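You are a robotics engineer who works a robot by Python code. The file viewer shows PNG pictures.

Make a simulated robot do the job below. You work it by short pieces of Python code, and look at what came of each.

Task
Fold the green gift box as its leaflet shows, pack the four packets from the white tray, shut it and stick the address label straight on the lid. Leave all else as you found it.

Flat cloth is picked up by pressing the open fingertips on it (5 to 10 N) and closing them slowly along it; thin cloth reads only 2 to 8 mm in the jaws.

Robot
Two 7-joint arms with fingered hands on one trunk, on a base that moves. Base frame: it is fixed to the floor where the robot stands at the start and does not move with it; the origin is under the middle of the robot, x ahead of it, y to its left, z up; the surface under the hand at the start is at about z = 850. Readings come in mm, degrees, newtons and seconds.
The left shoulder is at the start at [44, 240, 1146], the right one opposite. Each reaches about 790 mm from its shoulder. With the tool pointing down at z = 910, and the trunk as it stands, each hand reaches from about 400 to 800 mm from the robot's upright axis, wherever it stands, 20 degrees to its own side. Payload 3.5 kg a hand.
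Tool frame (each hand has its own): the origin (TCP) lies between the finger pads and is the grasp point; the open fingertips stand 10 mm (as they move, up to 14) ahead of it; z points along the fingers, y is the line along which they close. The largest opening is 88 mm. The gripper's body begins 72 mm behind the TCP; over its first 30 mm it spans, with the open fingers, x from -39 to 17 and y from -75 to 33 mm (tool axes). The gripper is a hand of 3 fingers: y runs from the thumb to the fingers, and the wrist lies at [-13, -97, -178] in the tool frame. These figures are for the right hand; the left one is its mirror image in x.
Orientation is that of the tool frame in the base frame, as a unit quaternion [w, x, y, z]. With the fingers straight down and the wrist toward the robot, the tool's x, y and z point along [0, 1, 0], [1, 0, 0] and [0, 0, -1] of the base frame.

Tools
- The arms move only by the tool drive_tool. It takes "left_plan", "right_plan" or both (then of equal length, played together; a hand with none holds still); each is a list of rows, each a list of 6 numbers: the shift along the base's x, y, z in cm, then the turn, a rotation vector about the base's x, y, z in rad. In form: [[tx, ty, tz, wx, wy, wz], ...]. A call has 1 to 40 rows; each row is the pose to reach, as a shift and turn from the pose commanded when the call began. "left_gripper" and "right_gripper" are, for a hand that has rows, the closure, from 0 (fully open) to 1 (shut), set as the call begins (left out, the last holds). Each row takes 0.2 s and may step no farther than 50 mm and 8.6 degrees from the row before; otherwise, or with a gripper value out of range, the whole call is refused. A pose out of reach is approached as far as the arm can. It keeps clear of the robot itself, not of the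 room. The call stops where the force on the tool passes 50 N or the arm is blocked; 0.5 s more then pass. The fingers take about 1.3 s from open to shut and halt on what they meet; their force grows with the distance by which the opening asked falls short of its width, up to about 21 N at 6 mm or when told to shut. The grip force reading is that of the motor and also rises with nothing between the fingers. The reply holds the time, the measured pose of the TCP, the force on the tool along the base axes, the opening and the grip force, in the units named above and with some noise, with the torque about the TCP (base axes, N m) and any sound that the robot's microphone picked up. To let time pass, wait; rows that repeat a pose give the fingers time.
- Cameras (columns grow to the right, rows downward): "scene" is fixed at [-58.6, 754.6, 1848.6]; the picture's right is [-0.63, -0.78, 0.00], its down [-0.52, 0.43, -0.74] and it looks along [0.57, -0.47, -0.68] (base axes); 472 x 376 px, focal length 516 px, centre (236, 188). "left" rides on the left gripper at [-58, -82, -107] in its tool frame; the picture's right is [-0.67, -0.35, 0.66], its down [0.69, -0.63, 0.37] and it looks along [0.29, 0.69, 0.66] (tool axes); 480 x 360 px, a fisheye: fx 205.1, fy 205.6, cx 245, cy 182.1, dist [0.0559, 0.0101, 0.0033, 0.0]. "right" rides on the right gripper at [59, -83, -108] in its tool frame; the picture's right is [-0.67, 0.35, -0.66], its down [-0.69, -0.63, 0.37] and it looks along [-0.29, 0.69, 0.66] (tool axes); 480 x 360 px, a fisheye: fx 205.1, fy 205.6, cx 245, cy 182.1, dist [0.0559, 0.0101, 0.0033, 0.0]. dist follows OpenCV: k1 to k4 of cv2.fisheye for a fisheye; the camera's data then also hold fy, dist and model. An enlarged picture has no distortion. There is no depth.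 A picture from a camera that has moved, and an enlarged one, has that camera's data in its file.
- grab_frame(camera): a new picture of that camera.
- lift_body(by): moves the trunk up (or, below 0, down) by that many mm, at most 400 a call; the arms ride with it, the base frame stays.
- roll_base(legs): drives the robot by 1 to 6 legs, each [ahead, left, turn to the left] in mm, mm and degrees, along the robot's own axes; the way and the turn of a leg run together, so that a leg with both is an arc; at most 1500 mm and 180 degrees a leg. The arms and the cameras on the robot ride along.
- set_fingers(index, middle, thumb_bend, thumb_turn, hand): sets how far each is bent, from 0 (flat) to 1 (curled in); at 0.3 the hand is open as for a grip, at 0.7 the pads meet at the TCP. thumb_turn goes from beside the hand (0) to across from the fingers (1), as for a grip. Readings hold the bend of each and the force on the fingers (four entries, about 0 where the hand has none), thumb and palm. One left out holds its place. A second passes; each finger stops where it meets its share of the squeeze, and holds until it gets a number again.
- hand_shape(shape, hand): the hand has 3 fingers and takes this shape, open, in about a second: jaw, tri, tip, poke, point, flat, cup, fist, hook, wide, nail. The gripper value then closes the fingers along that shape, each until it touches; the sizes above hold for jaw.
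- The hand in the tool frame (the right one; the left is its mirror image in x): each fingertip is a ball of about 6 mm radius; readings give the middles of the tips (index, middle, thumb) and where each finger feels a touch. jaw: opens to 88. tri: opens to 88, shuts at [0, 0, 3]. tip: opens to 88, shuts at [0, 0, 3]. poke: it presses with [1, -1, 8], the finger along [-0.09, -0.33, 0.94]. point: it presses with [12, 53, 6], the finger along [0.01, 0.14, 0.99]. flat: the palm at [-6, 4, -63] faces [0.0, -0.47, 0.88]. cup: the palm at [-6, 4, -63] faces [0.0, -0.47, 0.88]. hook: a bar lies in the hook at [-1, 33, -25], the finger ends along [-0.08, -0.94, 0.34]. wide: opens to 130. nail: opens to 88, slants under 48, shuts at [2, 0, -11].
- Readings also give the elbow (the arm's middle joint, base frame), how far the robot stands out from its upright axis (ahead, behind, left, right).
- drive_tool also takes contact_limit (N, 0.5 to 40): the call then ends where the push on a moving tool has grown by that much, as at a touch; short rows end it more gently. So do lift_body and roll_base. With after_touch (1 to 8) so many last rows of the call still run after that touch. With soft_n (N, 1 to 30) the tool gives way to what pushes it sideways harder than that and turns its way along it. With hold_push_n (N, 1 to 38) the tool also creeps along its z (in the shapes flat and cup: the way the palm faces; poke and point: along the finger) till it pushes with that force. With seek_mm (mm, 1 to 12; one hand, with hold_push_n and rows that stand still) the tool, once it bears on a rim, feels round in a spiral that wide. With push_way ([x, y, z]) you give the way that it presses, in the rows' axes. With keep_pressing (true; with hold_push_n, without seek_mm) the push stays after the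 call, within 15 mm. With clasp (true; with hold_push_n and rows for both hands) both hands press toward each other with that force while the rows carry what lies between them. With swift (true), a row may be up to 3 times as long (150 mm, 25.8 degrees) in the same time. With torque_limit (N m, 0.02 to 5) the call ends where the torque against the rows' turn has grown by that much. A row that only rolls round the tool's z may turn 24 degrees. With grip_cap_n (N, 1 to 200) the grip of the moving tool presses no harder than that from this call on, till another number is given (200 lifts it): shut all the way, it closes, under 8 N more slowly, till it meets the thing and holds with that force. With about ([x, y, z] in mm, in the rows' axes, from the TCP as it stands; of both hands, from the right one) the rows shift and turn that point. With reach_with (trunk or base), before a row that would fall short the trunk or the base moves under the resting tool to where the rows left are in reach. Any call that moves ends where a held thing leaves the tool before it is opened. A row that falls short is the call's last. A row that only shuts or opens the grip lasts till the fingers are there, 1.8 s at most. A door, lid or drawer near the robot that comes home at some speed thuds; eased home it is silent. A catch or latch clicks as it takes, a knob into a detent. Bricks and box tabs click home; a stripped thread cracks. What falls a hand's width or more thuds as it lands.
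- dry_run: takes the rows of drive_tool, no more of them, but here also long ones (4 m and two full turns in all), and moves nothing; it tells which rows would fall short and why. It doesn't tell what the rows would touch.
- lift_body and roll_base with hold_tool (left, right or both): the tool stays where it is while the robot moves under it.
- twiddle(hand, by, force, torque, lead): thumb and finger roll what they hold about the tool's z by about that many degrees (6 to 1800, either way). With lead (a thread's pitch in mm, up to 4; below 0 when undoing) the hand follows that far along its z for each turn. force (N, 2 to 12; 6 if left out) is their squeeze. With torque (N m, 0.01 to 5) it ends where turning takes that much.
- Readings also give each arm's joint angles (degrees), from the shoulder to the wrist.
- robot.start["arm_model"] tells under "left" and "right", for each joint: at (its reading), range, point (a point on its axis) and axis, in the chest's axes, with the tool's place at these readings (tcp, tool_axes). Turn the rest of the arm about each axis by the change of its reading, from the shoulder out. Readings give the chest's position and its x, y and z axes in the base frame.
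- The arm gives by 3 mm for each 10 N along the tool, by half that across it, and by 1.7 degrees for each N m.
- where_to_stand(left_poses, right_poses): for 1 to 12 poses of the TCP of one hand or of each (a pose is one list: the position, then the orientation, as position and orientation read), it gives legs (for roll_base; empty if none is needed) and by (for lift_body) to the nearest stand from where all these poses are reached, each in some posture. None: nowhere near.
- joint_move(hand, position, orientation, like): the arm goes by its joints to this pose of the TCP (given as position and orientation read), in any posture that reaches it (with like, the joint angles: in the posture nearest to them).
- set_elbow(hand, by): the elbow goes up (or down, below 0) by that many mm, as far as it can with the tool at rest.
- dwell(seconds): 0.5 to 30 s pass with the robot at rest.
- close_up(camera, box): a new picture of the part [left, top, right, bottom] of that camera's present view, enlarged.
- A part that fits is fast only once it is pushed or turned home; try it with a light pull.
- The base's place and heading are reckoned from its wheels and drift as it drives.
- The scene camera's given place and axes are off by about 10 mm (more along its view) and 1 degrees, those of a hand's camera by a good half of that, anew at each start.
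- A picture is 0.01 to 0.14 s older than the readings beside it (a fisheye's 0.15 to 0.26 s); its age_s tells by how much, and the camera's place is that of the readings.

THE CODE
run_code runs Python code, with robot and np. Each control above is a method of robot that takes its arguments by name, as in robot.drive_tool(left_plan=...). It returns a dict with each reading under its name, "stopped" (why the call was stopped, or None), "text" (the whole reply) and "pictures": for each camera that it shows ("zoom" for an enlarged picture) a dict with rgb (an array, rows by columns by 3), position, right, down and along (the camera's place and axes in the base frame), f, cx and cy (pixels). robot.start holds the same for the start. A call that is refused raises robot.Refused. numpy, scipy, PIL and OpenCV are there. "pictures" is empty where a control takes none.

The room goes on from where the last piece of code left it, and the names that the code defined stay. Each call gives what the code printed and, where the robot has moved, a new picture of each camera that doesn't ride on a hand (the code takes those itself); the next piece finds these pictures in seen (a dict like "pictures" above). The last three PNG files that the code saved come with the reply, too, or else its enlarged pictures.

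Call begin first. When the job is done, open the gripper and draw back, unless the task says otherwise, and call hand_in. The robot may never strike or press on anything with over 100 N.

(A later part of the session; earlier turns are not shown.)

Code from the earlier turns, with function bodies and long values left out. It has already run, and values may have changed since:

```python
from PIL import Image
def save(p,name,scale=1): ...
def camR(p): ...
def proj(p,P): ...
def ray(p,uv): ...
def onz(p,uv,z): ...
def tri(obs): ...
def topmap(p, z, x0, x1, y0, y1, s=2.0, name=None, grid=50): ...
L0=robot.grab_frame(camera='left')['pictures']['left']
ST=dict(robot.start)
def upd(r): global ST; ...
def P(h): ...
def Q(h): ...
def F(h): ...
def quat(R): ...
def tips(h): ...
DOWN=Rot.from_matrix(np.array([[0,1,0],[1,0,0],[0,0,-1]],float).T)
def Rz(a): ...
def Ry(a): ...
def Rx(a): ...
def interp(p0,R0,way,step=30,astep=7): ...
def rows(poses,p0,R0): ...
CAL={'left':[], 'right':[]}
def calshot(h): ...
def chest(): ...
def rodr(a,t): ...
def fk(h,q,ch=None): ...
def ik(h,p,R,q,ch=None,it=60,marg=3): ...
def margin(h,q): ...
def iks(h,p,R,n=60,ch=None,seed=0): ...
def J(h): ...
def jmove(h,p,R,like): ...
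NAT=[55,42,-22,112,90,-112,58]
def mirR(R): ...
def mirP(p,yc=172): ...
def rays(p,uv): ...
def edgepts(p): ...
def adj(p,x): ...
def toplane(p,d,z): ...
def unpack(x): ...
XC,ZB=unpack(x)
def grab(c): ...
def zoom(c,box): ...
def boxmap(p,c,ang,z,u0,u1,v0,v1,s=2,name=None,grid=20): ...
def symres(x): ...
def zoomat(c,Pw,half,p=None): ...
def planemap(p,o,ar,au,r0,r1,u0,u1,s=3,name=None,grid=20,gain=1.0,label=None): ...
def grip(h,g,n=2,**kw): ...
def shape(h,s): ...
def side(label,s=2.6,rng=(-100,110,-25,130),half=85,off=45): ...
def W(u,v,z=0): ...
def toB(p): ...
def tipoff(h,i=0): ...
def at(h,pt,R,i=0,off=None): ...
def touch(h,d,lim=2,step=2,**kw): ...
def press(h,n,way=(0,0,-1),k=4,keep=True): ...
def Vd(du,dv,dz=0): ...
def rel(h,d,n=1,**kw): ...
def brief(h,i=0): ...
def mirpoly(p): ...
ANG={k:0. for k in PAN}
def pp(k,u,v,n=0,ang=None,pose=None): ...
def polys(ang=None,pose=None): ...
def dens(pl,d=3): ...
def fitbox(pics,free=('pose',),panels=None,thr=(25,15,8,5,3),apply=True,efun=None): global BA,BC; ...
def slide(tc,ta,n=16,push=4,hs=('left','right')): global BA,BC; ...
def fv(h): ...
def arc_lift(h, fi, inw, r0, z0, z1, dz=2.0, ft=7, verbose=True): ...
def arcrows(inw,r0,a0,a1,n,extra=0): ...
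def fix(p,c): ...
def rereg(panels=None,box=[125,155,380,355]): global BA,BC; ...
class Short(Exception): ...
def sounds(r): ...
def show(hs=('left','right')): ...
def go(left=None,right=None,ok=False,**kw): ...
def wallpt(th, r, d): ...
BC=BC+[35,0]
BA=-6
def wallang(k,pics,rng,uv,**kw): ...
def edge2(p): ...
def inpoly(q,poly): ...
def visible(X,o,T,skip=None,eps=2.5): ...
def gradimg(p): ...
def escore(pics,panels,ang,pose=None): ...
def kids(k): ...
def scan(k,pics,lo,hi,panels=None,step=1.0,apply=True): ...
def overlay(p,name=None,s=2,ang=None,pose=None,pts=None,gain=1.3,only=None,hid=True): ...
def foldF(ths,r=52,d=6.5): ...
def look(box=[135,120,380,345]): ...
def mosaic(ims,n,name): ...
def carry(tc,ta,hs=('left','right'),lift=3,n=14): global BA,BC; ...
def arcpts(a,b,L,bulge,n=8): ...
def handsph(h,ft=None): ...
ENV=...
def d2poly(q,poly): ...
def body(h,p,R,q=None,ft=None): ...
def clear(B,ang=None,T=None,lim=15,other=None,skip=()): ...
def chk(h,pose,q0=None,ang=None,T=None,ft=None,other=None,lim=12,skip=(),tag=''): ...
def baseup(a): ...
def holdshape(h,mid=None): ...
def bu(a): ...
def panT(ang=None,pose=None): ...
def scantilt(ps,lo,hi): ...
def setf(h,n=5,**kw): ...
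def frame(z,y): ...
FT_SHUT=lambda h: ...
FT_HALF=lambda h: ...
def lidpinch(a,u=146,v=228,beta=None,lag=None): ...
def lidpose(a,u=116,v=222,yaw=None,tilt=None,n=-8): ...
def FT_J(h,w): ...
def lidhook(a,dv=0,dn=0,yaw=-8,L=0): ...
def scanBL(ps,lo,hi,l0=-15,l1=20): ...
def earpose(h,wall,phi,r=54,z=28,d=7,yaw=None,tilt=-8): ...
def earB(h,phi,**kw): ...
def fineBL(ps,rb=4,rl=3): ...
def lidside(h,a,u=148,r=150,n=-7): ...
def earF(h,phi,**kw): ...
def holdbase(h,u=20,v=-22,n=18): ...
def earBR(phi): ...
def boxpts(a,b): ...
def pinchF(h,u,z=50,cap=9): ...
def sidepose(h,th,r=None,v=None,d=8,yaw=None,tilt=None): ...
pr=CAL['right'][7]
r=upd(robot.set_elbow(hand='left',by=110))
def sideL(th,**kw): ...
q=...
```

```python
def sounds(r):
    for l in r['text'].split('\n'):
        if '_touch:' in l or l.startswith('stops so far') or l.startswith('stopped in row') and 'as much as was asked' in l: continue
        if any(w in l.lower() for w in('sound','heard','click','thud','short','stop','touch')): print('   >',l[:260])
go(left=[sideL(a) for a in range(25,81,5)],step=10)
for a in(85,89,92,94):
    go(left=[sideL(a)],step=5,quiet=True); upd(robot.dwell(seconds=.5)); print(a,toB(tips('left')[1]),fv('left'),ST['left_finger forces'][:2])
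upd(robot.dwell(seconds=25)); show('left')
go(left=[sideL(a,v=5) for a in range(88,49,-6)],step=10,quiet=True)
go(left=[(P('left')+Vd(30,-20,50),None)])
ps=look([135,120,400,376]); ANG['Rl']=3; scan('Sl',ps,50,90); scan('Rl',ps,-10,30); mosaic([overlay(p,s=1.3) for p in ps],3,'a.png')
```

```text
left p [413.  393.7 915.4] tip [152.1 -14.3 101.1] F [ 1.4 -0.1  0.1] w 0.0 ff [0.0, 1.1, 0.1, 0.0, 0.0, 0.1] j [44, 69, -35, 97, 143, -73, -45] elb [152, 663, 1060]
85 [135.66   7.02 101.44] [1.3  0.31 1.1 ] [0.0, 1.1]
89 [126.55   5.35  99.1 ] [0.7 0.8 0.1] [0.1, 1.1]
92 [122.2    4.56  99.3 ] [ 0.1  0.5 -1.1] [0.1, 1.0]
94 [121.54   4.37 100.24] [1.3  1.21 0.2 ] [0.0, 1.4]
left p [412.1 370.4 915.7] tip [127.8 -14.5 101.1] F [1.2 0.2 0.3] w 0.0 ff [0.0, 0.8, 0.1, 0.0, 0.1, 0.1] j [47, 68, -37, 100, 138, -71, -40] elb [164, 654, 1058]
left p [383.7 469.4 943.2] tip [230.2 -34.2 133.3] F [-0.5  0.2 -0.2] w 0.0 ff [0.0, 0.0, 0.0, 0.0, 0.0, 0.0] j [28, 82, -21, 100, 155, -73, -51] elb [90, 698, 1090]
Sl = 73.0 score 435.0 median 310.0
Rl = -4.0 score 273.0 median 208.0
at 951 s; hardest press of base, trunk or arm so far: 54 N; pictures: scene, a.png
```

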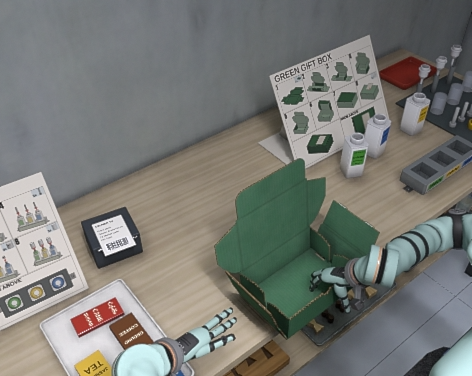

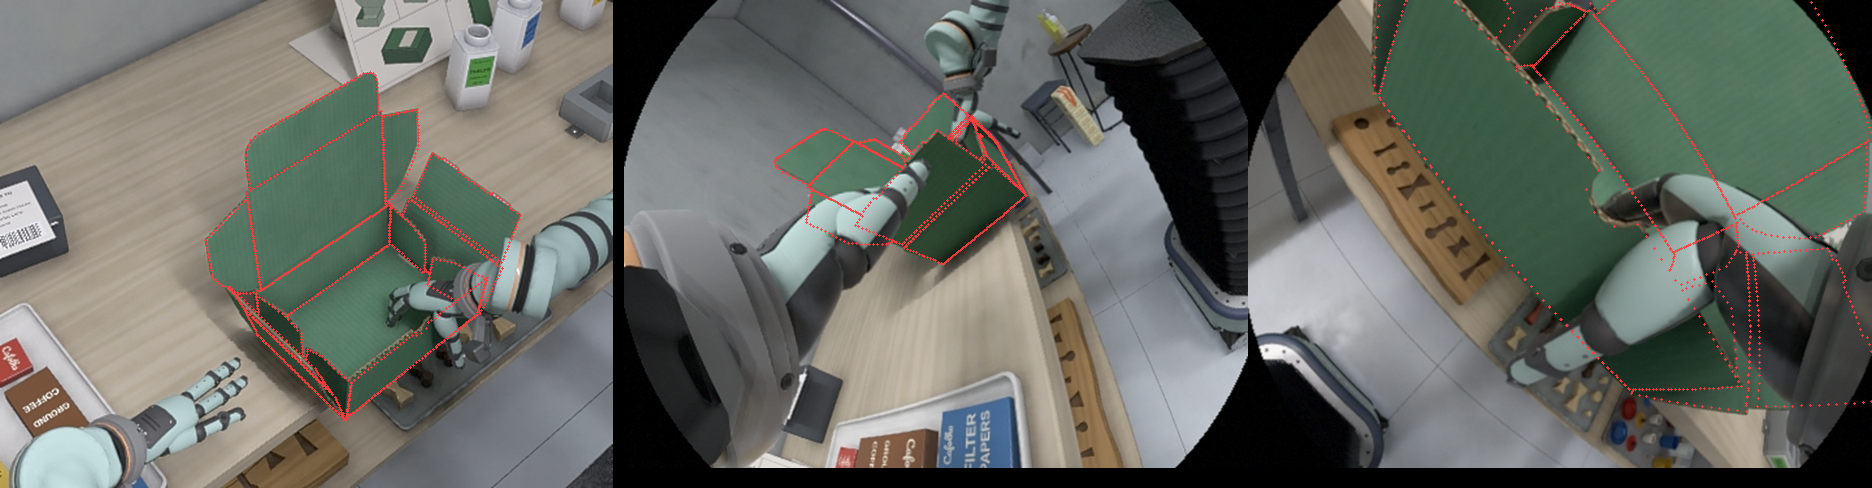

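```python
go(right=[(P('right')+[0,0,42],None)],left=[(P('left')+[0,0,70],None)],quiet=True)
pinchF('right',-28)
carry((480,170),0.2,hs=('right',),lift=1,n=10)
shape('left','jaw')
for R in (Rz(70)*DOWN,Rz(50)*Ry(10)*DOWN,Rz(40)*Ry(25)*DOWN):
    for p in((380,560,1060),(420,620,1080)):
        q,e=ik('left',p,R,NAT); print(p,q.round(),round(e),clear(body('left',p,R,q),lim=40))
```

```text
right p [347.7 144.1 902.3] tip [-21.2 -74.8  45.6] F [0.3 0.8 0.1] w 0.2 ff [6.4, 2.7, 0.1, 0.1, 9.2, 0.2] j [66, 33, -60, 129, 82, -136, 135] elb [274, -154, 1012]
right p [402.8 141.4 902.1] tip [-24.1 -19.7  45.4] F [0.7 0.8 0.2] w 0.2 ff [5.4, 3.5, 0.0, 0.0, 9.4, 0.0] j [66, 33, -56, 118, 75, -124, 119] elb [274, -154, 1012]
(380, 560, 1060) [  86.   93.  -62.  121.  129. -142.  169.] 0 
(420, 620, 1080) [  67.   88.  -37.  106.  123. -148.  155.] 0 
(380, 560, 1060) [  55.   92.  -24.  117.  125. -132.  136.] 0 
(420, 620, 1080) [  55.   87.  -20.  101.  119. -134.  121.] 0 
(380, 560, 1060) [  57.   90.  -25.  106.  136. -131.  118.] 0 
(420, 620, 1080) [  63.   84.  -26.   87.  133. -138.  108.] 0
at 960 s; hardest press of base, trunk or arm so far: 54 N; pictures: scene
```

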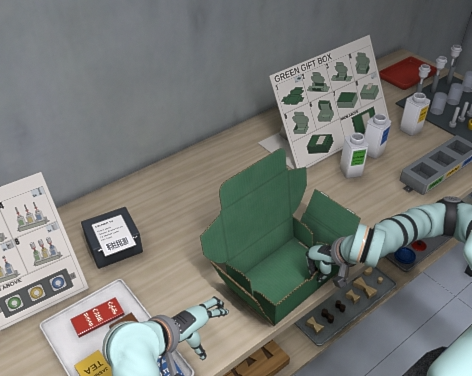

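```python
grip('right',0.4); go(right=[(P('right')+[0,0,70],None)],quiet=True)
go(left=[((470,520,1100),Rz(-50)*DOWN)],right=[((370,130,1060),Rz(30)*DOWN),((340,200,1090),Rz(95)*DOWN)])
upd(robot.dwell(seconds=.5)); p=grab('right')
topmap(p,851.5,-200,600,350,1300,1.0,'b.png'); save(zoomat('right',(130,720,852),70,p),'c.png',2)
```

```text
left p [ 470.1  520.1 1099.9] tip [308.9  20.1 245.2] F [-0.6  0.3 -0.8] w 87.6 ff [0.0, 0.0, 0.0, 0.0, 0.1, 0.1] j [68, 83, -32, 87, 138, -95, 2] elb [157, 675, 1171]
right p [ 339.6  202.4 1090.2] tip [  64.6 -147.4  233.7] F [0.2 0.4 0. ] w 55.1 ff [0.0, 0.1, 0.0, 0.0, 0.1, 0.0] j [78, 20, -24, 104, 130, -129, 38] elb [306, -83, 1062]
at 968 s; hardest press of base, trunk or arm so far: 54 N; pictures: scene, b.png, c.png
```

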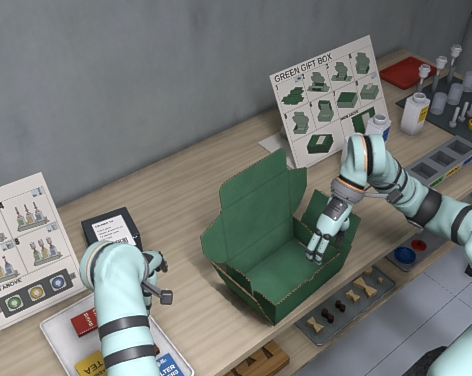

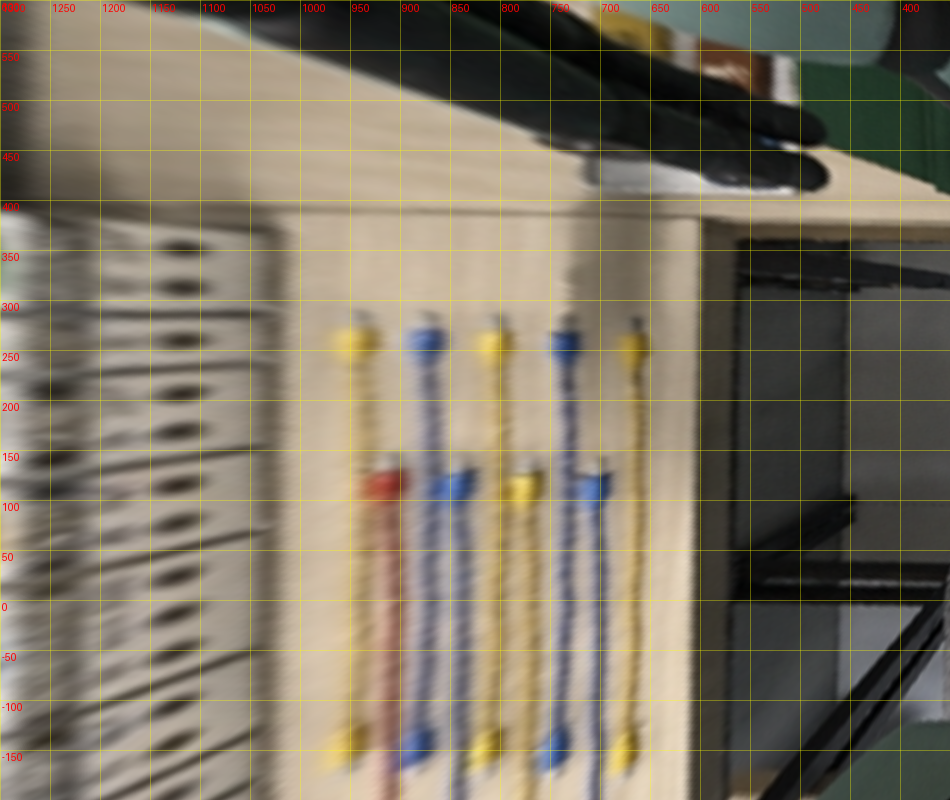

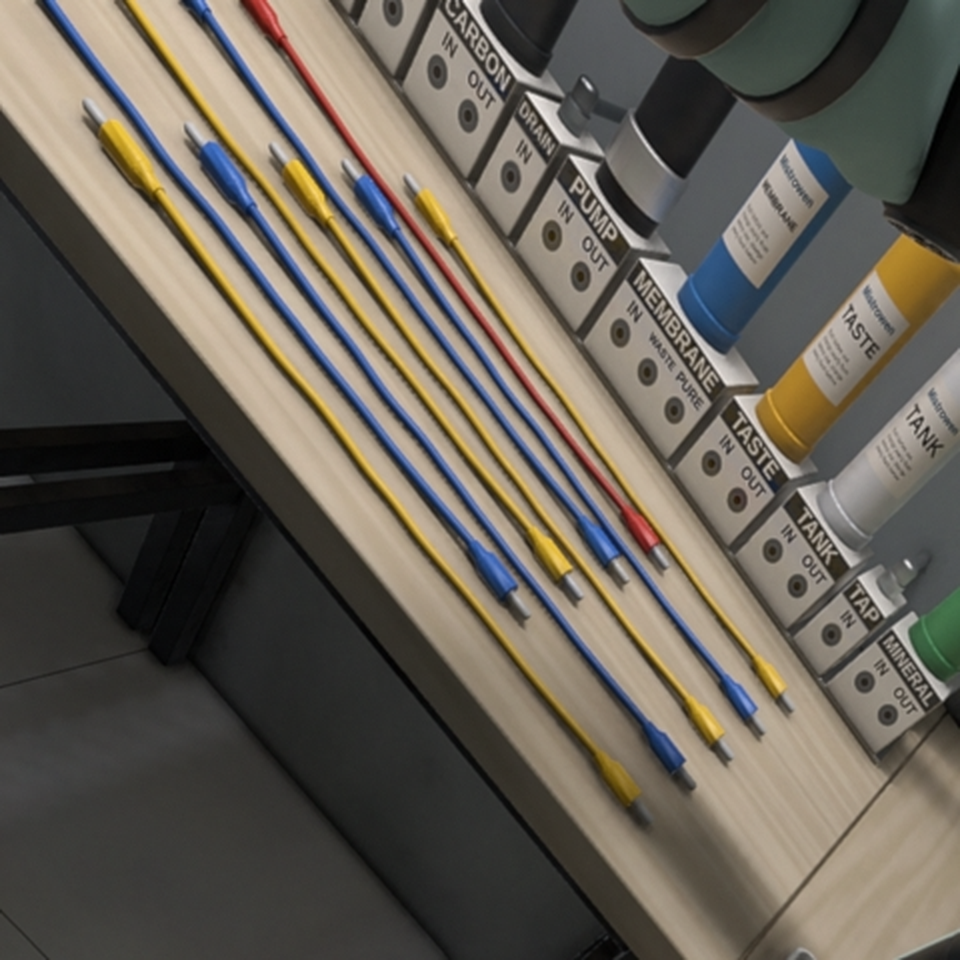

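```python
ENV['filters']=((-900,990,850),(385,1400,1250))
go(right=[((360,110,1080),Rz(35)*Ry(10)*DOWN)],left=[((420,420,1080),Rz(-50)*DOWN)],quiet=True)
go(right=[((440,70,1040),Rz(25)*Ry(15)*DOWN)],left=[((440,270,1040),Rz(-25)*Ry(15)*DOWN)])
def scanpose(ps,panels,r=6,ra=3):
    global BC,BA
    from scipy.optimize import minimize
    x0=np.array([BC[0],BC[1],BA]); best=x0; 
    for st in(r/2,r/4,r/8,r/16):
        for it in range(3):
            c=[best+np.array([i*st,j*st,k*st*ra/r]) for i in(-1,0,1) for j in(-1,0,1) for k in(-1,0,1)]
            b=c[int(np.argmax([escore(ps,panels,ANG,x) for x in c]))]
            if np.allclose(b,best): break
            best=b
    BC=best[:2].copy(); BA=float(best[2]); print('pose',best)
ps=look([135,110,380,360]); scanpose(ps,['base','F','B','Sl','Sr','Il','Ir']); fineBL(ps); scan('F',ps,82,98,panels=['F'],step=.5)
for k in('eFl','eBl','eFr','eBr'): scan(k,ps,80,115)
for k in('Sl','Sr'): scan(k,ps,55,85)
mosaic([overlay(p,s=2) for p in ps[1:]],2,'a.png')
```

```text
left p [ 438.8  270.3 1038.3] tip [ 75.9   0.6 170.6] F [0.1 0.5 0.7] w 87.6 ff [0.0, 0.1, 0.0, 0.0, 0.0, 0.0] j [94, 56, -62, 105, 115, -100, 76] elb [276, 558, 1186]
right p [ 440.1   72.3 1039.1] tip [-80.8 -14.6 174.6] F [ 0.6  0.3 -0.4] w 55.1 ff [0.1, 0.0, 0.1, 0.0, 0.1, 0.0] j [79, 44, -38, 103, 115, -128, 86] elb [290, -188, 1104]
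pose [473.25 174.5    2.64]
B,L [1141.13   82.5    -1.  ]
F = 90.5 score 533.0 median 480.0
eFl = 94.0 score 155.0 median 129.0
eBl = 99.0 score 159.0 median 111.0
eFr = 99.0 score 139.0 median 104.0
eBr = 94.0 score 166.0 median 106.0
Sl = 72.0 score 451.0 median 390.0
Sr = 67.0 score 446.0 median 286.0
at 973 s; hardest press of base, trunk or arm so far: 54 N; pictures: scene, a.png
```

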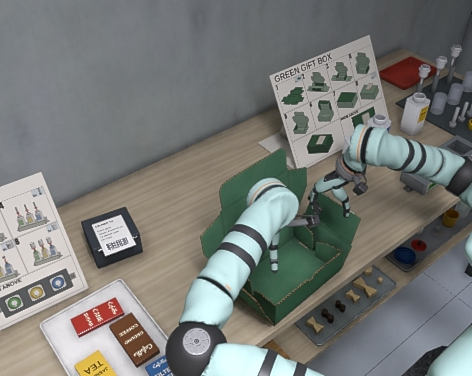

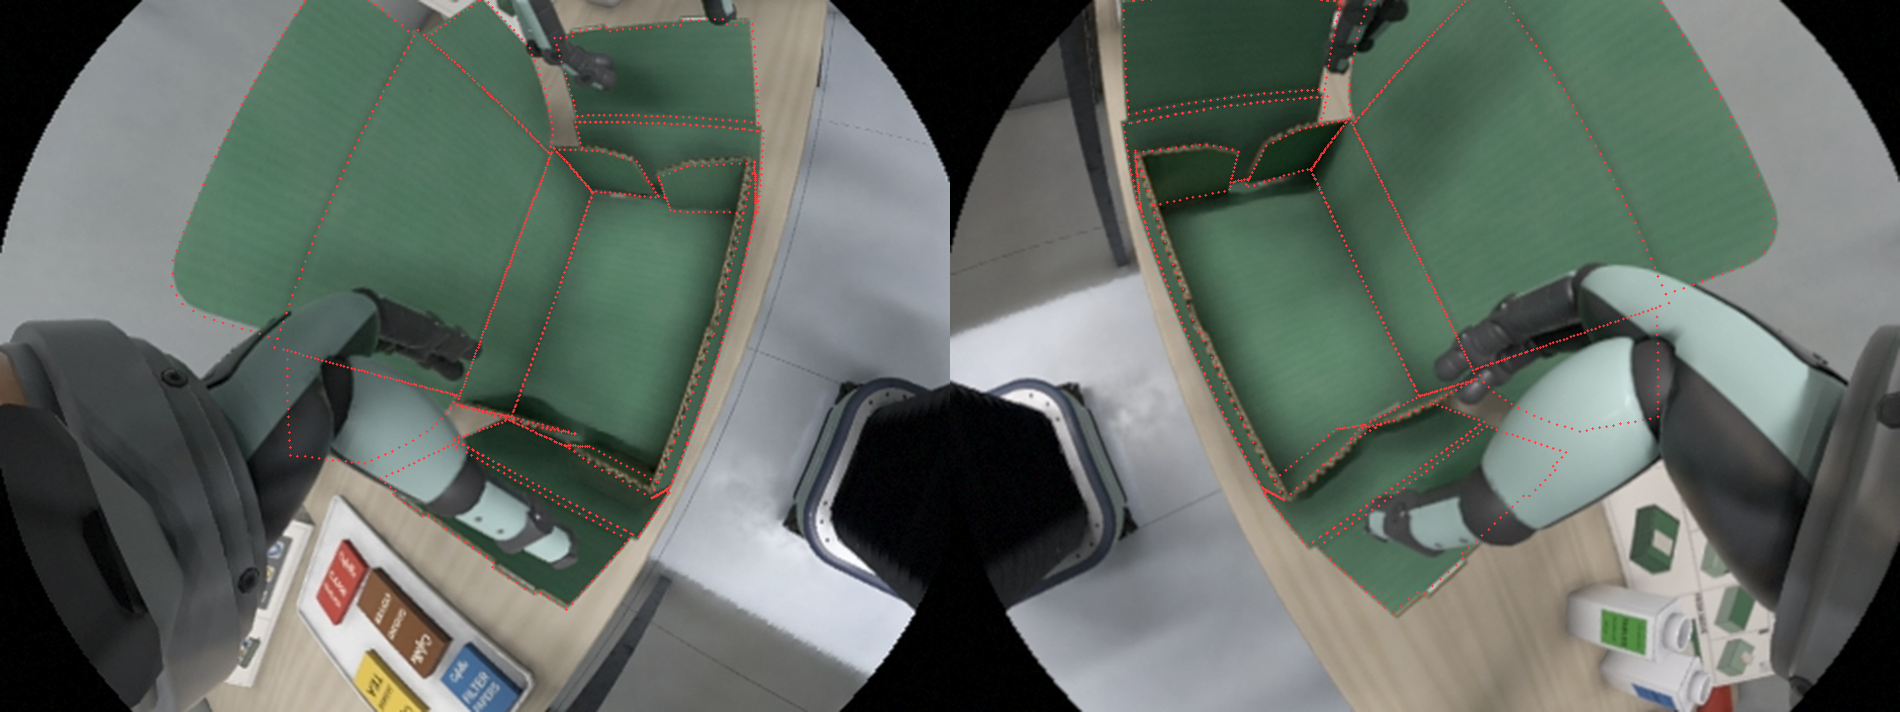

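```python
def nudge(h,u,z=32):
    s=1 if h=='left' else -1; return (W(s*u,0,z),Rz(BA-s*8)*DOWN)
qs={}
for u,z in((82,150),(82,32),(107,32)):
    an={**ANG,**({k:85 for k in('eFl','eBl','eFr','eBr')} if u>100 else {})}
    ql,BL=chk('left',nudge('left',u,z),ft=FT_J('left',50),ang=an,lim=18); qr,BR=chk('right',nudge('right',u,z),ft=FT_J('right',50),other=BL,ang=an,lim=18)
```

```text
left [91, 54, -68, 112, 89, -97, 104] e0 elb [283, 550, 1168] 
 right [71, 38, -38, 108, 86, -121, 94] e0 elb [285, -175, 1052] cam/other cam:17
 left [76, 49, -71, 110, 69, -90, 103] e0 elb [279, 548, 1087] middletip/eBl:13 middle/eBl:14 thumb/eFl:17
 right [55, 31, -39, 106, 63, -108, 82] e0 elb [243, -169, 966] thumb/eFr:14 thumbtip/eFr:14 cam/other cam:17 middletip/eBr:18
 left [74, 53, -69, 112, 69, -88, 101] e0 elb [266, 569, 1087] thumb/eFl:-2 thumbtip/eFl:0 middle/eBl:0 middletip/eBl:0 flange/Il:6 middletip/Sl:8 thumbtip/Sl:9 middle/Sl:11 thumb/Sl:11
 right [52, 34, -37, 107, 64, -107, 79] e0 elb [233, -185, 963] thumb/eFr:-2 thumbtip/eFr:0 middle/eBr:0 middletip/eBr:0 flange/Ir:8 middletip/Sr:11 thumbtip/Sr:11 index/eBr:14 indextip/eBr:14
at 973 s; hardest press of base, trunk or arm so far: 54 N; pictures: none, as the robot has not moved
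```

```python
go(left=[nudge('left',84,150)],right=[nudge('right',84,150)],left_gripper=0.43,right_gripper=0.43)
go(left=[nudge('left',84,32)],right=[nudge('right',84,32)],step=15)
go(left=[nudge('left',106,32)],right=[nudge('right',106,32)],step=3,contact_limit=3)
upd(robot.dwell(seconds=10)); show()
go(left=[nudge('left',84,32),nudge('left',84,150),((440,270,1040),Rz(-25)*Ry(15)*DOWN)],right=[nudge('right',84,32),nudge('right',84,150),((440,72,1040),Rz(25)*Ry(15)*DOWN)],step=15)
ps=look([135,110,380,360]); scanpose(ps,['base','F','B','Sl','Sr','Il','Ir']); fineBL(ps); scan('F',ps,82,98,panels=['F'],step=.5)
for k in('eFl','eBl','eFr','eBr'): scan(k,ps,80,115)
for k in('Sl','Sr'): scan(k,ps,55,85)
mosaic([overlay(p,s=2) for p in ps[1:]],2,'a.png')
```

```text
left p [ 469.4  258.5 1004.1] tip [ 75.5  29.3 147.4] F [ 0.  -0.8 -0.4] w 48.1 ff [0.0, 0.1, 0.1, 0.0, 0.1, 0.0] j [91, 54, -67, 112, 89, -98, 104] elb [280, 554, 1170]
right p [ 478.2   89.5 1004.1] tip [-76.   30.7 146.7] F [-0.   0.8  0.6] w 49.7 ff [0.1, 0.0, 0.1, 0.1, 0.1, 0.0] j [71, 39, -39, 108, 86, -120, 94] elb [283, -179, 1056]
left p [469.4 258.4 885.2] tip [75.  30.5 27.8] F [ 0.7 -0.1  0.4] w 50.3 ff [0.0, 0.0, 0.0, 0.0, 0.0, 0.0] j [78, 49, -72, 110, 70, -90, 104] elb [278, 550, 1098]
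right p [476.8  91.5 884.1] tip [-74.   29.3  26.5] F [ 0.9  0.5 -0.6] w 49.7 ff [0.1, 0.1, 0.1, 0.0, 0.0, 0.0] j [57, 35, -44, 107, 65, -105, 84] elb [246, -180, 985]
left p [468.9 277.6 886.8] tip [94.3 30.9 29.4] F [-2.6  0.5  0. ] w 49.2 ff [0.1, 0.0, 0.0, 0.0, 2.8, 0.0] j [77, 52, -72, 112, 69, -88, 103] elb [269, 563, 1096]
right p [477.7  71.4 885.5] tip [-94.1  29.3  27.9] F [ 2.5  0.2 -1.4] w 51.3 ff [0.1, 0.1, 0.1, 0.1, 2.6, 0.0] j [56, 38, -42, 108, 66, -103, 82] elb [240, -195, 988]
STOPPED: stopped in row 8 (left hand): the force on the tool changed by as much
left p [467.9 276.9 885.6] tip [93.7 29.8 28.2] F [-4.2  0.3  1.6] w 50.8 ff [0.1, 0.0, 0.1, 0.0, 4.0, 0.0] j [77, 52, -72, 112, 70, -88, 103] elb [269, 563, 1096]
right p [477.4  71.7 885.5] tip [-93.9  29.1  27.9] F [ 4.3  0.1 -0.2] w 50.4 ff [0.0, 0.0, 0.0, 0.0, 4.1, 0.0] j [56, 38, -42, 108, 66, -103, 83] elb [240, -195, 988]
left p [ 440.9  269.5 1039.5] tip [ 78.5  -4.3 174.3] F [0.1 1.1 0.3] w 50.1 ff [0.0, 0.0, 0.0, 0.1, 0.0, 0.1] j [94, 56, -62, 104, 115, -100, 75] elb [276, 554, 1188]
right p [ 440.5   72.1 1039.9] tip [-85.4 -13.  174.5] F [-0.3 -0.5 -0.3] w 50.6 ff [0.0, 0.0, 0.1, 0.0, 0.1, 0.0] j [80, 44, -39, 103, 116, -126, 85] elb [289, -190, 1110]
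pose [471.   179.     2.64]
B,L [1059.46   81.5     0.  ]
F = 91.0 score 538.0 median 482.0
eFl = 95.0 score 155.0 median 134.0
eBl = 96.0 score 133.0 median 104.0
eFr = 89.0 score 149.0 median 105.0
eBr = 86.0 score 147.0 median 94.0
Sl = 71.0 score 478.0 median 364.0
Sr = 65.0 score 445.0 median 316.0
at 992 s; hardest press of base, trunk or arm so far: 54 N; pictures: scene, a.png
```

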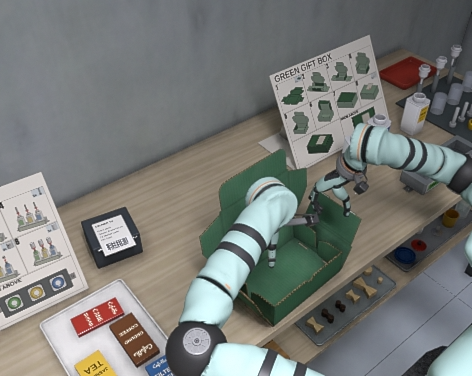

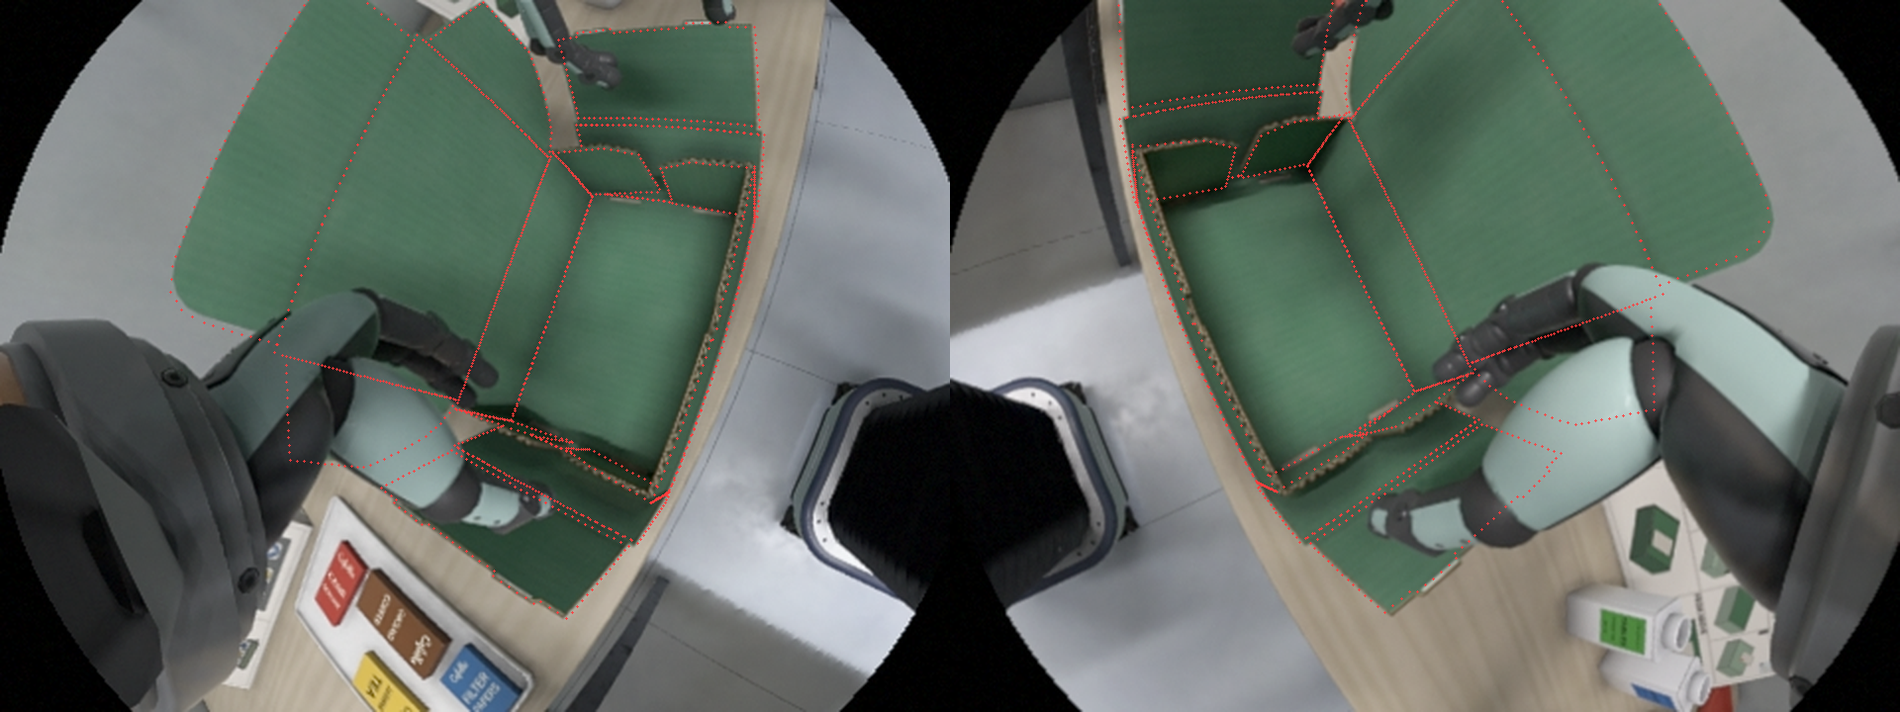

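```python
go(right=[((420,-20,1060),Rz(50)*DOWN)],quiet=True)
holdbase('left',u=55)
def dirv(a): a=np.radians(a); return np.array([np.cos(a),np.sin(a)])
def rollpose(h,al,sig=91.5,d=50,w=None,tilt=None,off=7.5,dw=0,dz=0):
    s=1 if h=='left' else -1
    Hi=np.array([118,-0.9])+72.5*dirv(sig)+6.5*dirv(sig+al/2); c=Hi+d*dirv(sig+al)+off*dirv(sig+al-90)+[dw,dz]
    tilt=np.interp(al,[0,60,120,170],[-5,-5,-8,-2]) if tilt is None else tilt
    wt=(125.4-c[0])/np.cos(np.radians(tilt))-12
    if w is None: w=min(86,wt+np.interp(al,[90,105,120],[40,14,0]))
    R=Rz(BA-s*90)*Ry(tilt)*DOWN
    return at(h,W(s*c[0],0,c[1]),R,off=[2*s,w/2+6,3]),w
BL=body('left',P('left'),Q('left'),J('left')); q=J('right')
for sig,al in((60,0),(80,0),(91.5,0),(91.5,30),(91.5,60),(91.5,90),(91.5,105),(91.5,120),(91.5,150),(91.5,180)):
    po,w=rollpose('right',al,sig); q,_=chk('right',po,q,ang={**ANG,'Sr':max(sig,65),'Rr':al/2,'Ir':al/2,'B':88},ft=FT_J('right',w),other=BL,tag=f'{sig} {al} w{w:.0f}',lim=14)
def lidhookh(h,a,dn=0):
    s=1 if h=='left' else -1
    return at(h,pp('L',s*146,264,-7+dn,{**ANG,'B':a,'L':0}),Rz(BA-8*s)*Ry(-3)*DOWN,off=[2*s,28,3])
for a in(80,97): q,_=chk('right',lidhookh('right',a),ang={**ANG,'B':a},ft=FT_J('right',44),other=BL,lim=25)
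```

```text
left p [398.7 233.9 864.7] tip [ 46.9 -23.1   5.9] F [ 2.6 -3.4 18.6] w 79.5 ff [0.1, 18.8, 0.1, 0.0, 0.1, 0.0] j [80, 47, -80, 120, 71, -97, 120] elb [288, 537, 1096]
60 0 w-36 right [58, 31, -7, 80, 128, -132, -7] e0 elb [253, -176, 993] thumb/Ir:-7 index/Ir:-6 middle/Ir:-6 thumbtip/Ir:-3 indextip/Ir:12 middletip/Ir:12
80 0 w6 right [60, 30, -8, 81, 128, -131, -4] e0 elb [261, -168, 1000] index/Ir:-8 middle/Ir:-5 indextip/Ir:1 middletip/Ir:1
91.5 0 w31 right [61, 29, -9, 81, 127, -130, -3] e0 elb [264, -161, 1001] middle/Ir:-7 index/Ir:-6 indextip/Ir:1 middletip/Ir:1
91.5 30 w59 right [61, 27, -9, 81, 125, -129, -3] e0 elb [265, -152, 996] middle/Ir:-1 indextip/Ir:1 middletip/Ir:1 index/Ir:2
91.5 60 w81 right [59, 25, -9, 81, 121, -128, -5] e0 elb [261, -141, 984] indextip/Ir:1 middletip/Ir:1 middle/Ir:7 index/Ir:9
91.5 90 w86 right [56, 21, -8, 80, 116, -126, -9] e0 elb [251, -130, 966] indextip/Ir:1 middletip/Ir:1 index/Ir:10 middle/Ir:11
91.5 105 w67 right [55, 19, -7, 80, 114, -125, -11] e0 elb [247, -121, 957] indextip/Ir:1 middletip/Ir:1 index/Ir:10 middle/Ir:11
91.5 120 w50 right [54, 17, -6, 79, 111, -124, -14] e0 elb [243, -115, 949] indextip/Ir:1 middletip/Ir:1 thumbtip/Sr:2 thumbtip/eFr:3 thumbtip/eBr:3 thumb/eBr:8 thumb/Sr:8 thumb/eFr:9 index/Ir:10
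91.5 150 w34 right [53, 17, -7, 78, 108, -124, -15] e0 elb [240, -115, 946] thumbtip/Sr:1 indextip/Ir:1 middletip/Ir:1 thumbtip/eFr:3 thumbtip/eBr:3 thumb/eBr:8 thumb/Sr:8 thumb/eFr:9 index/Ir:9
91.5 180 w10 right [53, 18, -8, 78, 107, -125, -16] e0 elb [238, -120, 945] thumbtip/Sr:1 indextip/Ir:1 middletip/Ir:1 thumbtip/eBr:2 thumbtip/eFr:3 indextip/eFr:5 index/Ir:6 indextip/Sr:7 middletip/Sr:7
 right [71, 32, -22, 88, 75, -115, 66] e0 elb [287, -154, 1047] indextip/wr:-1 middletip/wr:1 index/wr:2 middle/wr:6 index/L:24
 right [68, 39, -26, 103, 85, -121, 80] e0 elb [272, -191, 1048] indextip/wr:-1 middletip/wr:1 index/wr:5 middle/wr:9 palm/T:25
at 1001 s; hardest press of base, trunk or arm so far: 54 N; pictures: scene
```

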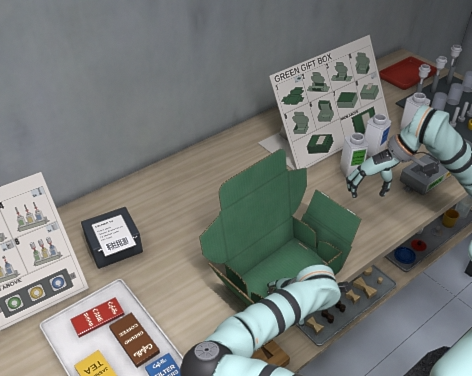

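```python
p0,R0=lidhookh('right',80,dn=-5)
go(right=[(p0+Vd(-15,-70,70),R0),(p0+[0,0,45],R0)],right_gripper=0.5)
go(right=[(p0,R0)],step=12,quiet=True)
go(right=[lidhookh('right',a) for a in(84,88,92,96)],step=6); upd(robot.dwell(seconds=10))
go(right=[lidhookh('right',a) for a in(92,88,85)],step=8,quiet=True)
go(right=[(P('right')+Vd(-10,0,35),None),(P('right')+Vd(-70,-40,40),Rz(40)*DOWN)],quiet=True)
ps=look([135,110,380,360]); ANG['B']=87; fineBL(ps); scanpose(ps,['base','F','B','Sl','Sr','Il','Ir'],r=3,ra=1.5)
mosaic([overlay(p,s=1.3) for p in ps],3,'a.png')
```

```text
right p [ 572.1   35.9 1082.5] tip [-138.7  121.3  225.9] F [ 0.3 -0.1  0.1] w 43.5 ff [0.1, 0.0, 0.0, 0.0, 0.0, 0.0] j [79, 37, -27, 84, 83, -114, 69] elb [298, -160, 1093]
right p [ 513.7   31.9 1041.1] tip [-138.3   63.6  185.3] F [ 0.1  0.6 -0.2] w 44.7 ff [1.1, 0.0, 0.0, 0.0, 0.0, 0.0] j [69, 42, -28, 103, 86, -119, 80] elb [274, -196, 1055]
B,L [1037.32   86.      2.  ]
pose [471.94 178.06   2.64]
at 1022 s; hardest press of base, trunk or arm so far: 54 N; pictures: scene, a.png
```

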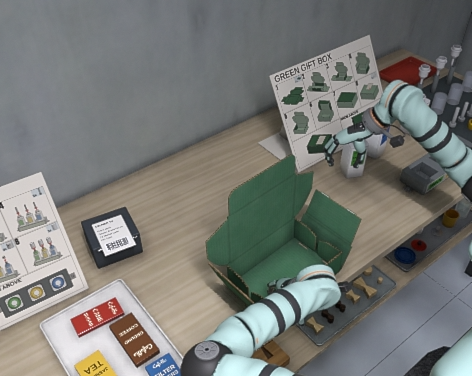

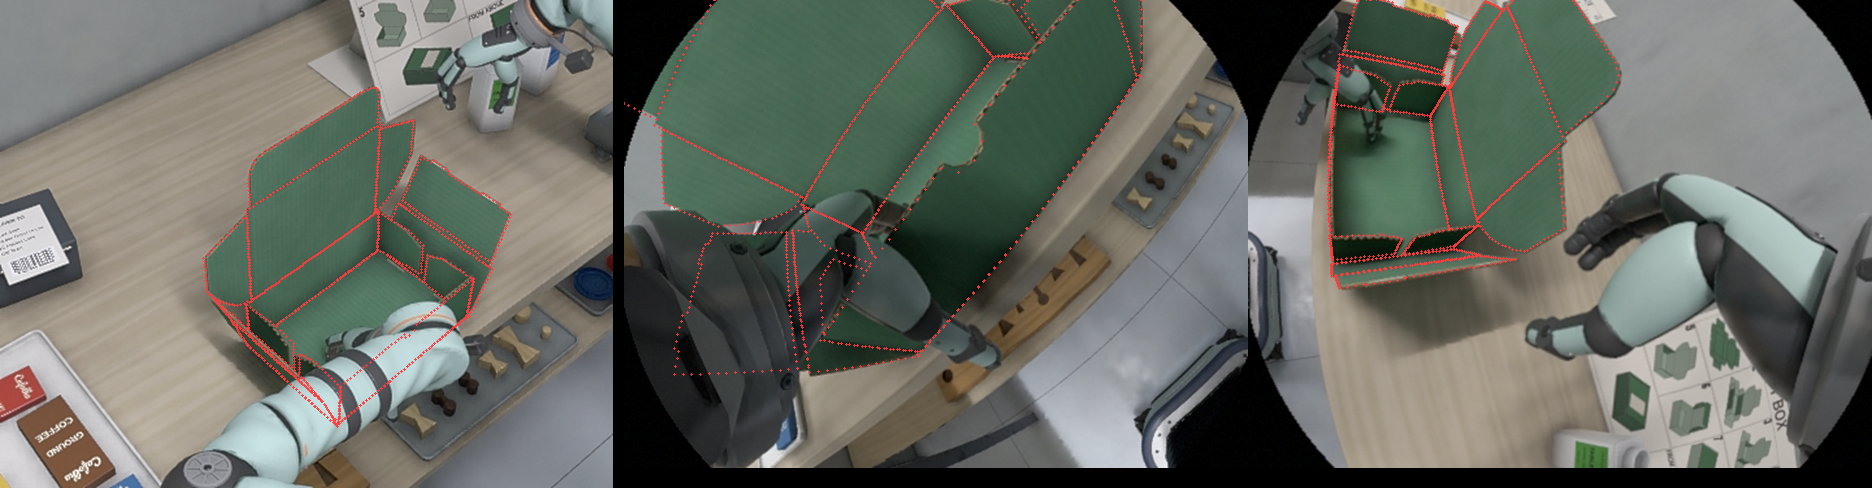

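```python
def rp(h,al,sig=91.5,**kw):
    if al<=90: kw.setdefault('w',86)
    return rollpose(h,al,sig,**kw)[0]
p0,R0=rp('right',0,52)
go(right=[(p0+[0,0,75],R0)],right_gripper=0.02); go(right=[(p0,R0)],step=15,quiet=True)
go(right=[rp('right',0,s) for s in range(57,88,5)],step=10)
for al in(5,15,25,35,45):
    go(right=[rp('right',al)],step=5,quiet=True); print(al,toB(tips('right')[1]).round(1),fv('right').round(1),ST['right_finger forces'][:2])
ps=look([200,150,360,330]); mosaic([overlay(p,s=1.3,ang={**ANG,'Sr':91.5,'Rr':25,'Ir':25}) for p in ps],3,'a.png')
```

```text
right p [ 481.7  -72.8 1022.1] tip [-201.9   -6.8  170.5] F [ 0.5  0.2 -0.1] w 81.4 ff [0.0, 0.0, 0.0, 0.1, 0.0, 0.1] j [64, 46, -11, 74, 145, -135, -8] elb [250, -228, 1051]
right p [477.6  -4.1 979.3] tip [-133.1   -8.1  127.6] F [-0.4 -0.3  0.2] w 80.5 ff [0.1, 0.4, 0.1, 0.1, 0.0, 0.1] j [60, 36, -10, 80, 132, -129, -8] elb [257, -189, 1010]
5 [-117.3    8.5  128.5] [-1.4 -0.2 -0.2] [0.0, 0.7]
15 [-109.     8.3  127.2] [-1.8  1.4  0.9] [0.6, 1.0]
25 [-99.    7.4 124. ] [-1.4  0.7 -0.1] [0.1, 2.1]
35 [-90.    6.4 123.1] [-1.9  0.5  0.9] [0.0, 2.3]
45 [-81.7   7.3 117.3] [-3.2  1.1  0.9] [0.0, 2.4]
at 1035 s; hardest press of base, trunk or arm so far: 54 N; pictures: scene, a.png
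```

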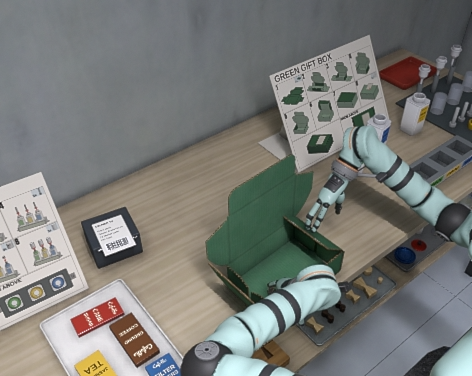

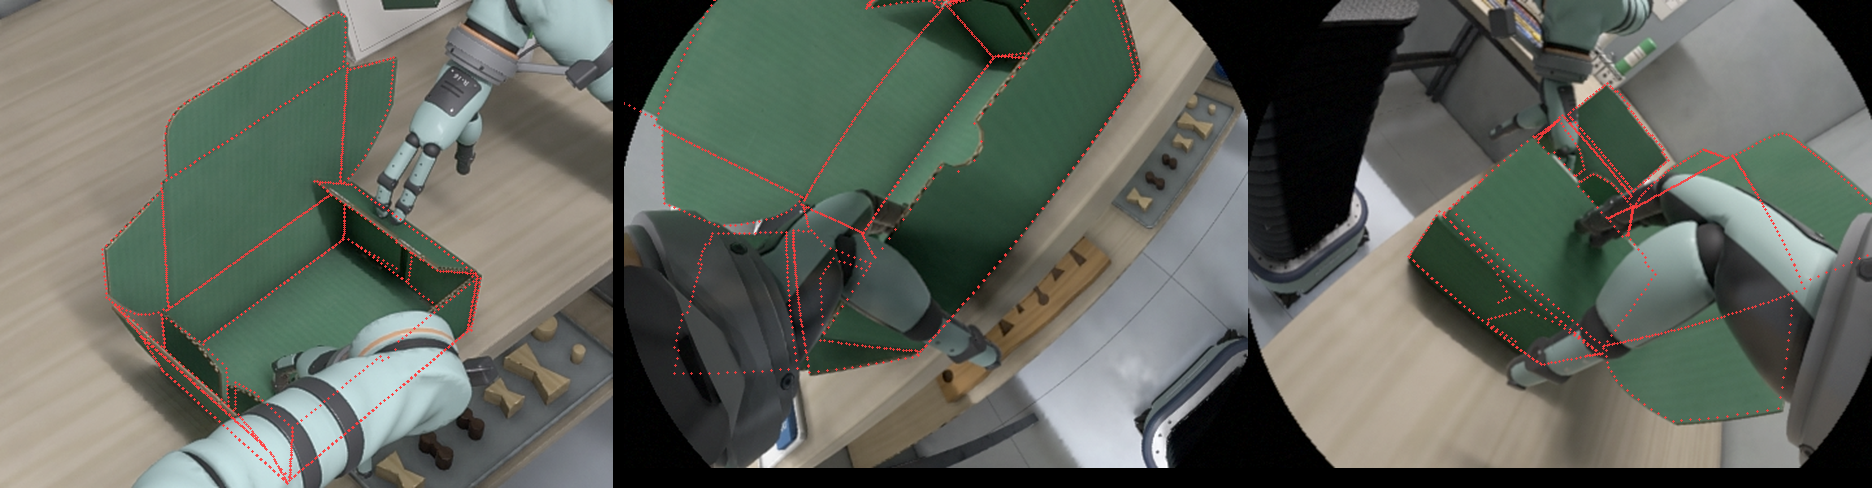

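```python
for al in(55,65,75,83,90):
    go(right=[rp('right',al)],step=5,quiet=True); print(al,toB(tips('right')[1]).round(1),fv('right').round(1),ST['right_finger forces'][:2])
ANG.update(Sr=91.5,Rr=45,Ir=45)
upd(robot.dwell(seconds=.5))
z1=zoomat('right',W(-100,-65,72),45); z2=zoomat('scene',W(-90,0,65),45); z3=zoomat('left',W(-110,-70,72),35)
mosaic([overlay(z,s=1.3) for z in(z1,z2,z3)],3,'a.png')
```

```text
55 [-73.9   7.5 111.3] [-1.2 -1.   1.3] [0.0, 2.2]
65 [-68.7   8.6 104.4] [-1.8 -0.3  1.1] [0.0, 1.7]
75 [-67.3   7.6  93. ] [-0.8  0.2  1.9] [0.0, 2.0]
83 [-62.1   6.3  88.7] [-0.5  0.4  2.2] [0.1, 1.8]
90 [-59.9   7.7  82.1] [-0.4 -0.5  2.1] [0.1, 1.7]
at 1040 s; hardest press of base, trunk or arm so far: 54 N; pictures: scene, a.png
```

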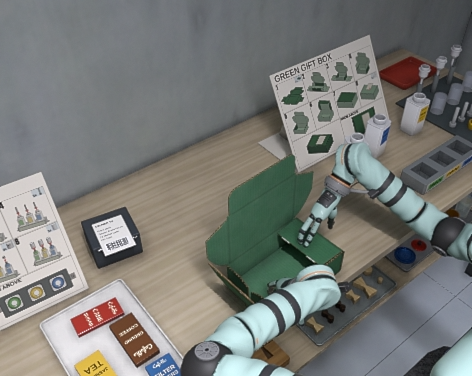

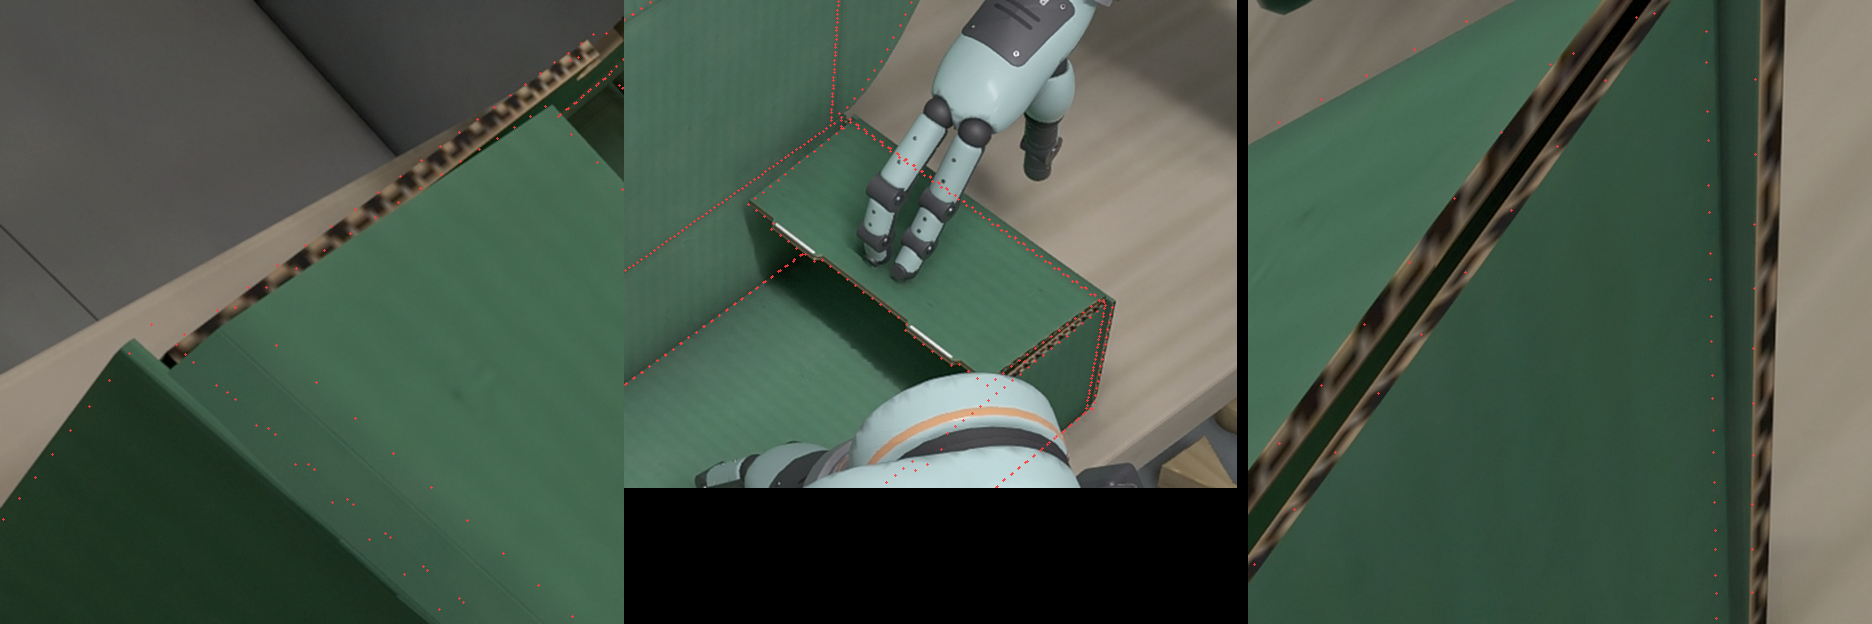

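```python
def rollpose(h,al,sig=91.5,d=50,w=None,tilt=None,off=7.0,dw=0,dz=0):
    s=1 if h=='left' else -1
    Hi=np.array([118,-0.9])+72.5*dirv(sig)+6.5*dirv(sig+min(al*0.9,88)); c=Hi+d*dirv(sig+al)+off*dirv(sig+al-90)+[dw,dz]
    tilt=np.interp(al,[0,60,120,170],[-5,-5,-8,-2]) if tilt is None else tilt
    wt=(125.4-c[0])/np.cos(np.radians(tilt))-12
    if w is None: w=86 if al<=90 else min(86,wt+np.interp(al,[90,105,120],[40,14,0]))
    R=Rz(BA-s*90)*Ry(tilt)*DOWN
    return at(h,W(s*c[0],0,c[1]),R,off=[2*s,w/2+6,3]),w
def rollstep(h,al,**kw):
    po,w=rollpose(h,al,**kw); go(**{h:[po],h+'_gripper':float(np.clip(1-w/88,0,1))},step=4,quiet=True,hold=1)
    t=[toB(a).round(1) for a in tips(h)]
    print(al,'w%.0f'%w,ST[h+'_grip_width'],t[1],t[2],fv(h).round(1),ST[h+'_finger forces'])
for al in(97,103,109,115,121,128,135): rollstep('right',al)
ANG.update(Sr=91.5,Rr=88,Ir=47)
upd(robot.dwell(seconds=.5))
z1=zoomat('right',W(-100,-50,60),60); z2=zoomat('scene',W(-90,0,55),45); z3=zoomat('left',W(-110,-70,72),35)
mosaic([overlay(z,s=1.3) for z in(z1,z2,z3)],3,'a.png')
```

```text
97 w83 79.4 [-59.9   6.5  71.7] [-153.9   -2.2   61.4] [-0.3 -0.5  2. ] [0.0, 1.9, 0.0, 0.1, 0.0, 0.0]
103 w72 70.0 [-60.5   7.6  65.3] [-138.2   -1.2   54.7] [0.8 0.  1.9] [0.8, 0.6, 0.0, 0.0, 0.0, 0.1]
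109 w64 62.3 [-60.5   8.   59.9] [-137.5   -1.8   51.1] [0.3 0.  0.7] [0.0, 1.5, 0.0, 0.1, 0.0, 0.0]
115 w57 54.4 [-63.7   5.8  55. ] [-129.7   -2.3   46. ] [-1.2 -0.7  2.6] [1.6, 0.0, 0.0, 0.0, 1.8, 0.0]
121 w50 50.4 [-65.2   7.1  51.1] [-127.1   -1.8   42.6] [-2.7  0.2  3.3] [1.6, 0.1, 0.0, 0.1, 5.4, 0.0]
128 w47 47.0 [-66.8   5.8  46.5] [-127.3   -2.9   40.2] [-3.2  0.2  4. ] [1.1, 0.2, 0.0, 0.1, 3.8, 0.1]
135 w44 43.1 [-72.4   5.9  37.9] [-127.7   -3.7   31. ] [-5.4 -0.8  5. ] [1.2, 0.1, 0.1, 0.0, 4.6, 0.0]
at 1048 s; hardest press of base, trunk or arm so far: 54 N; pictures: scene, a.png
```

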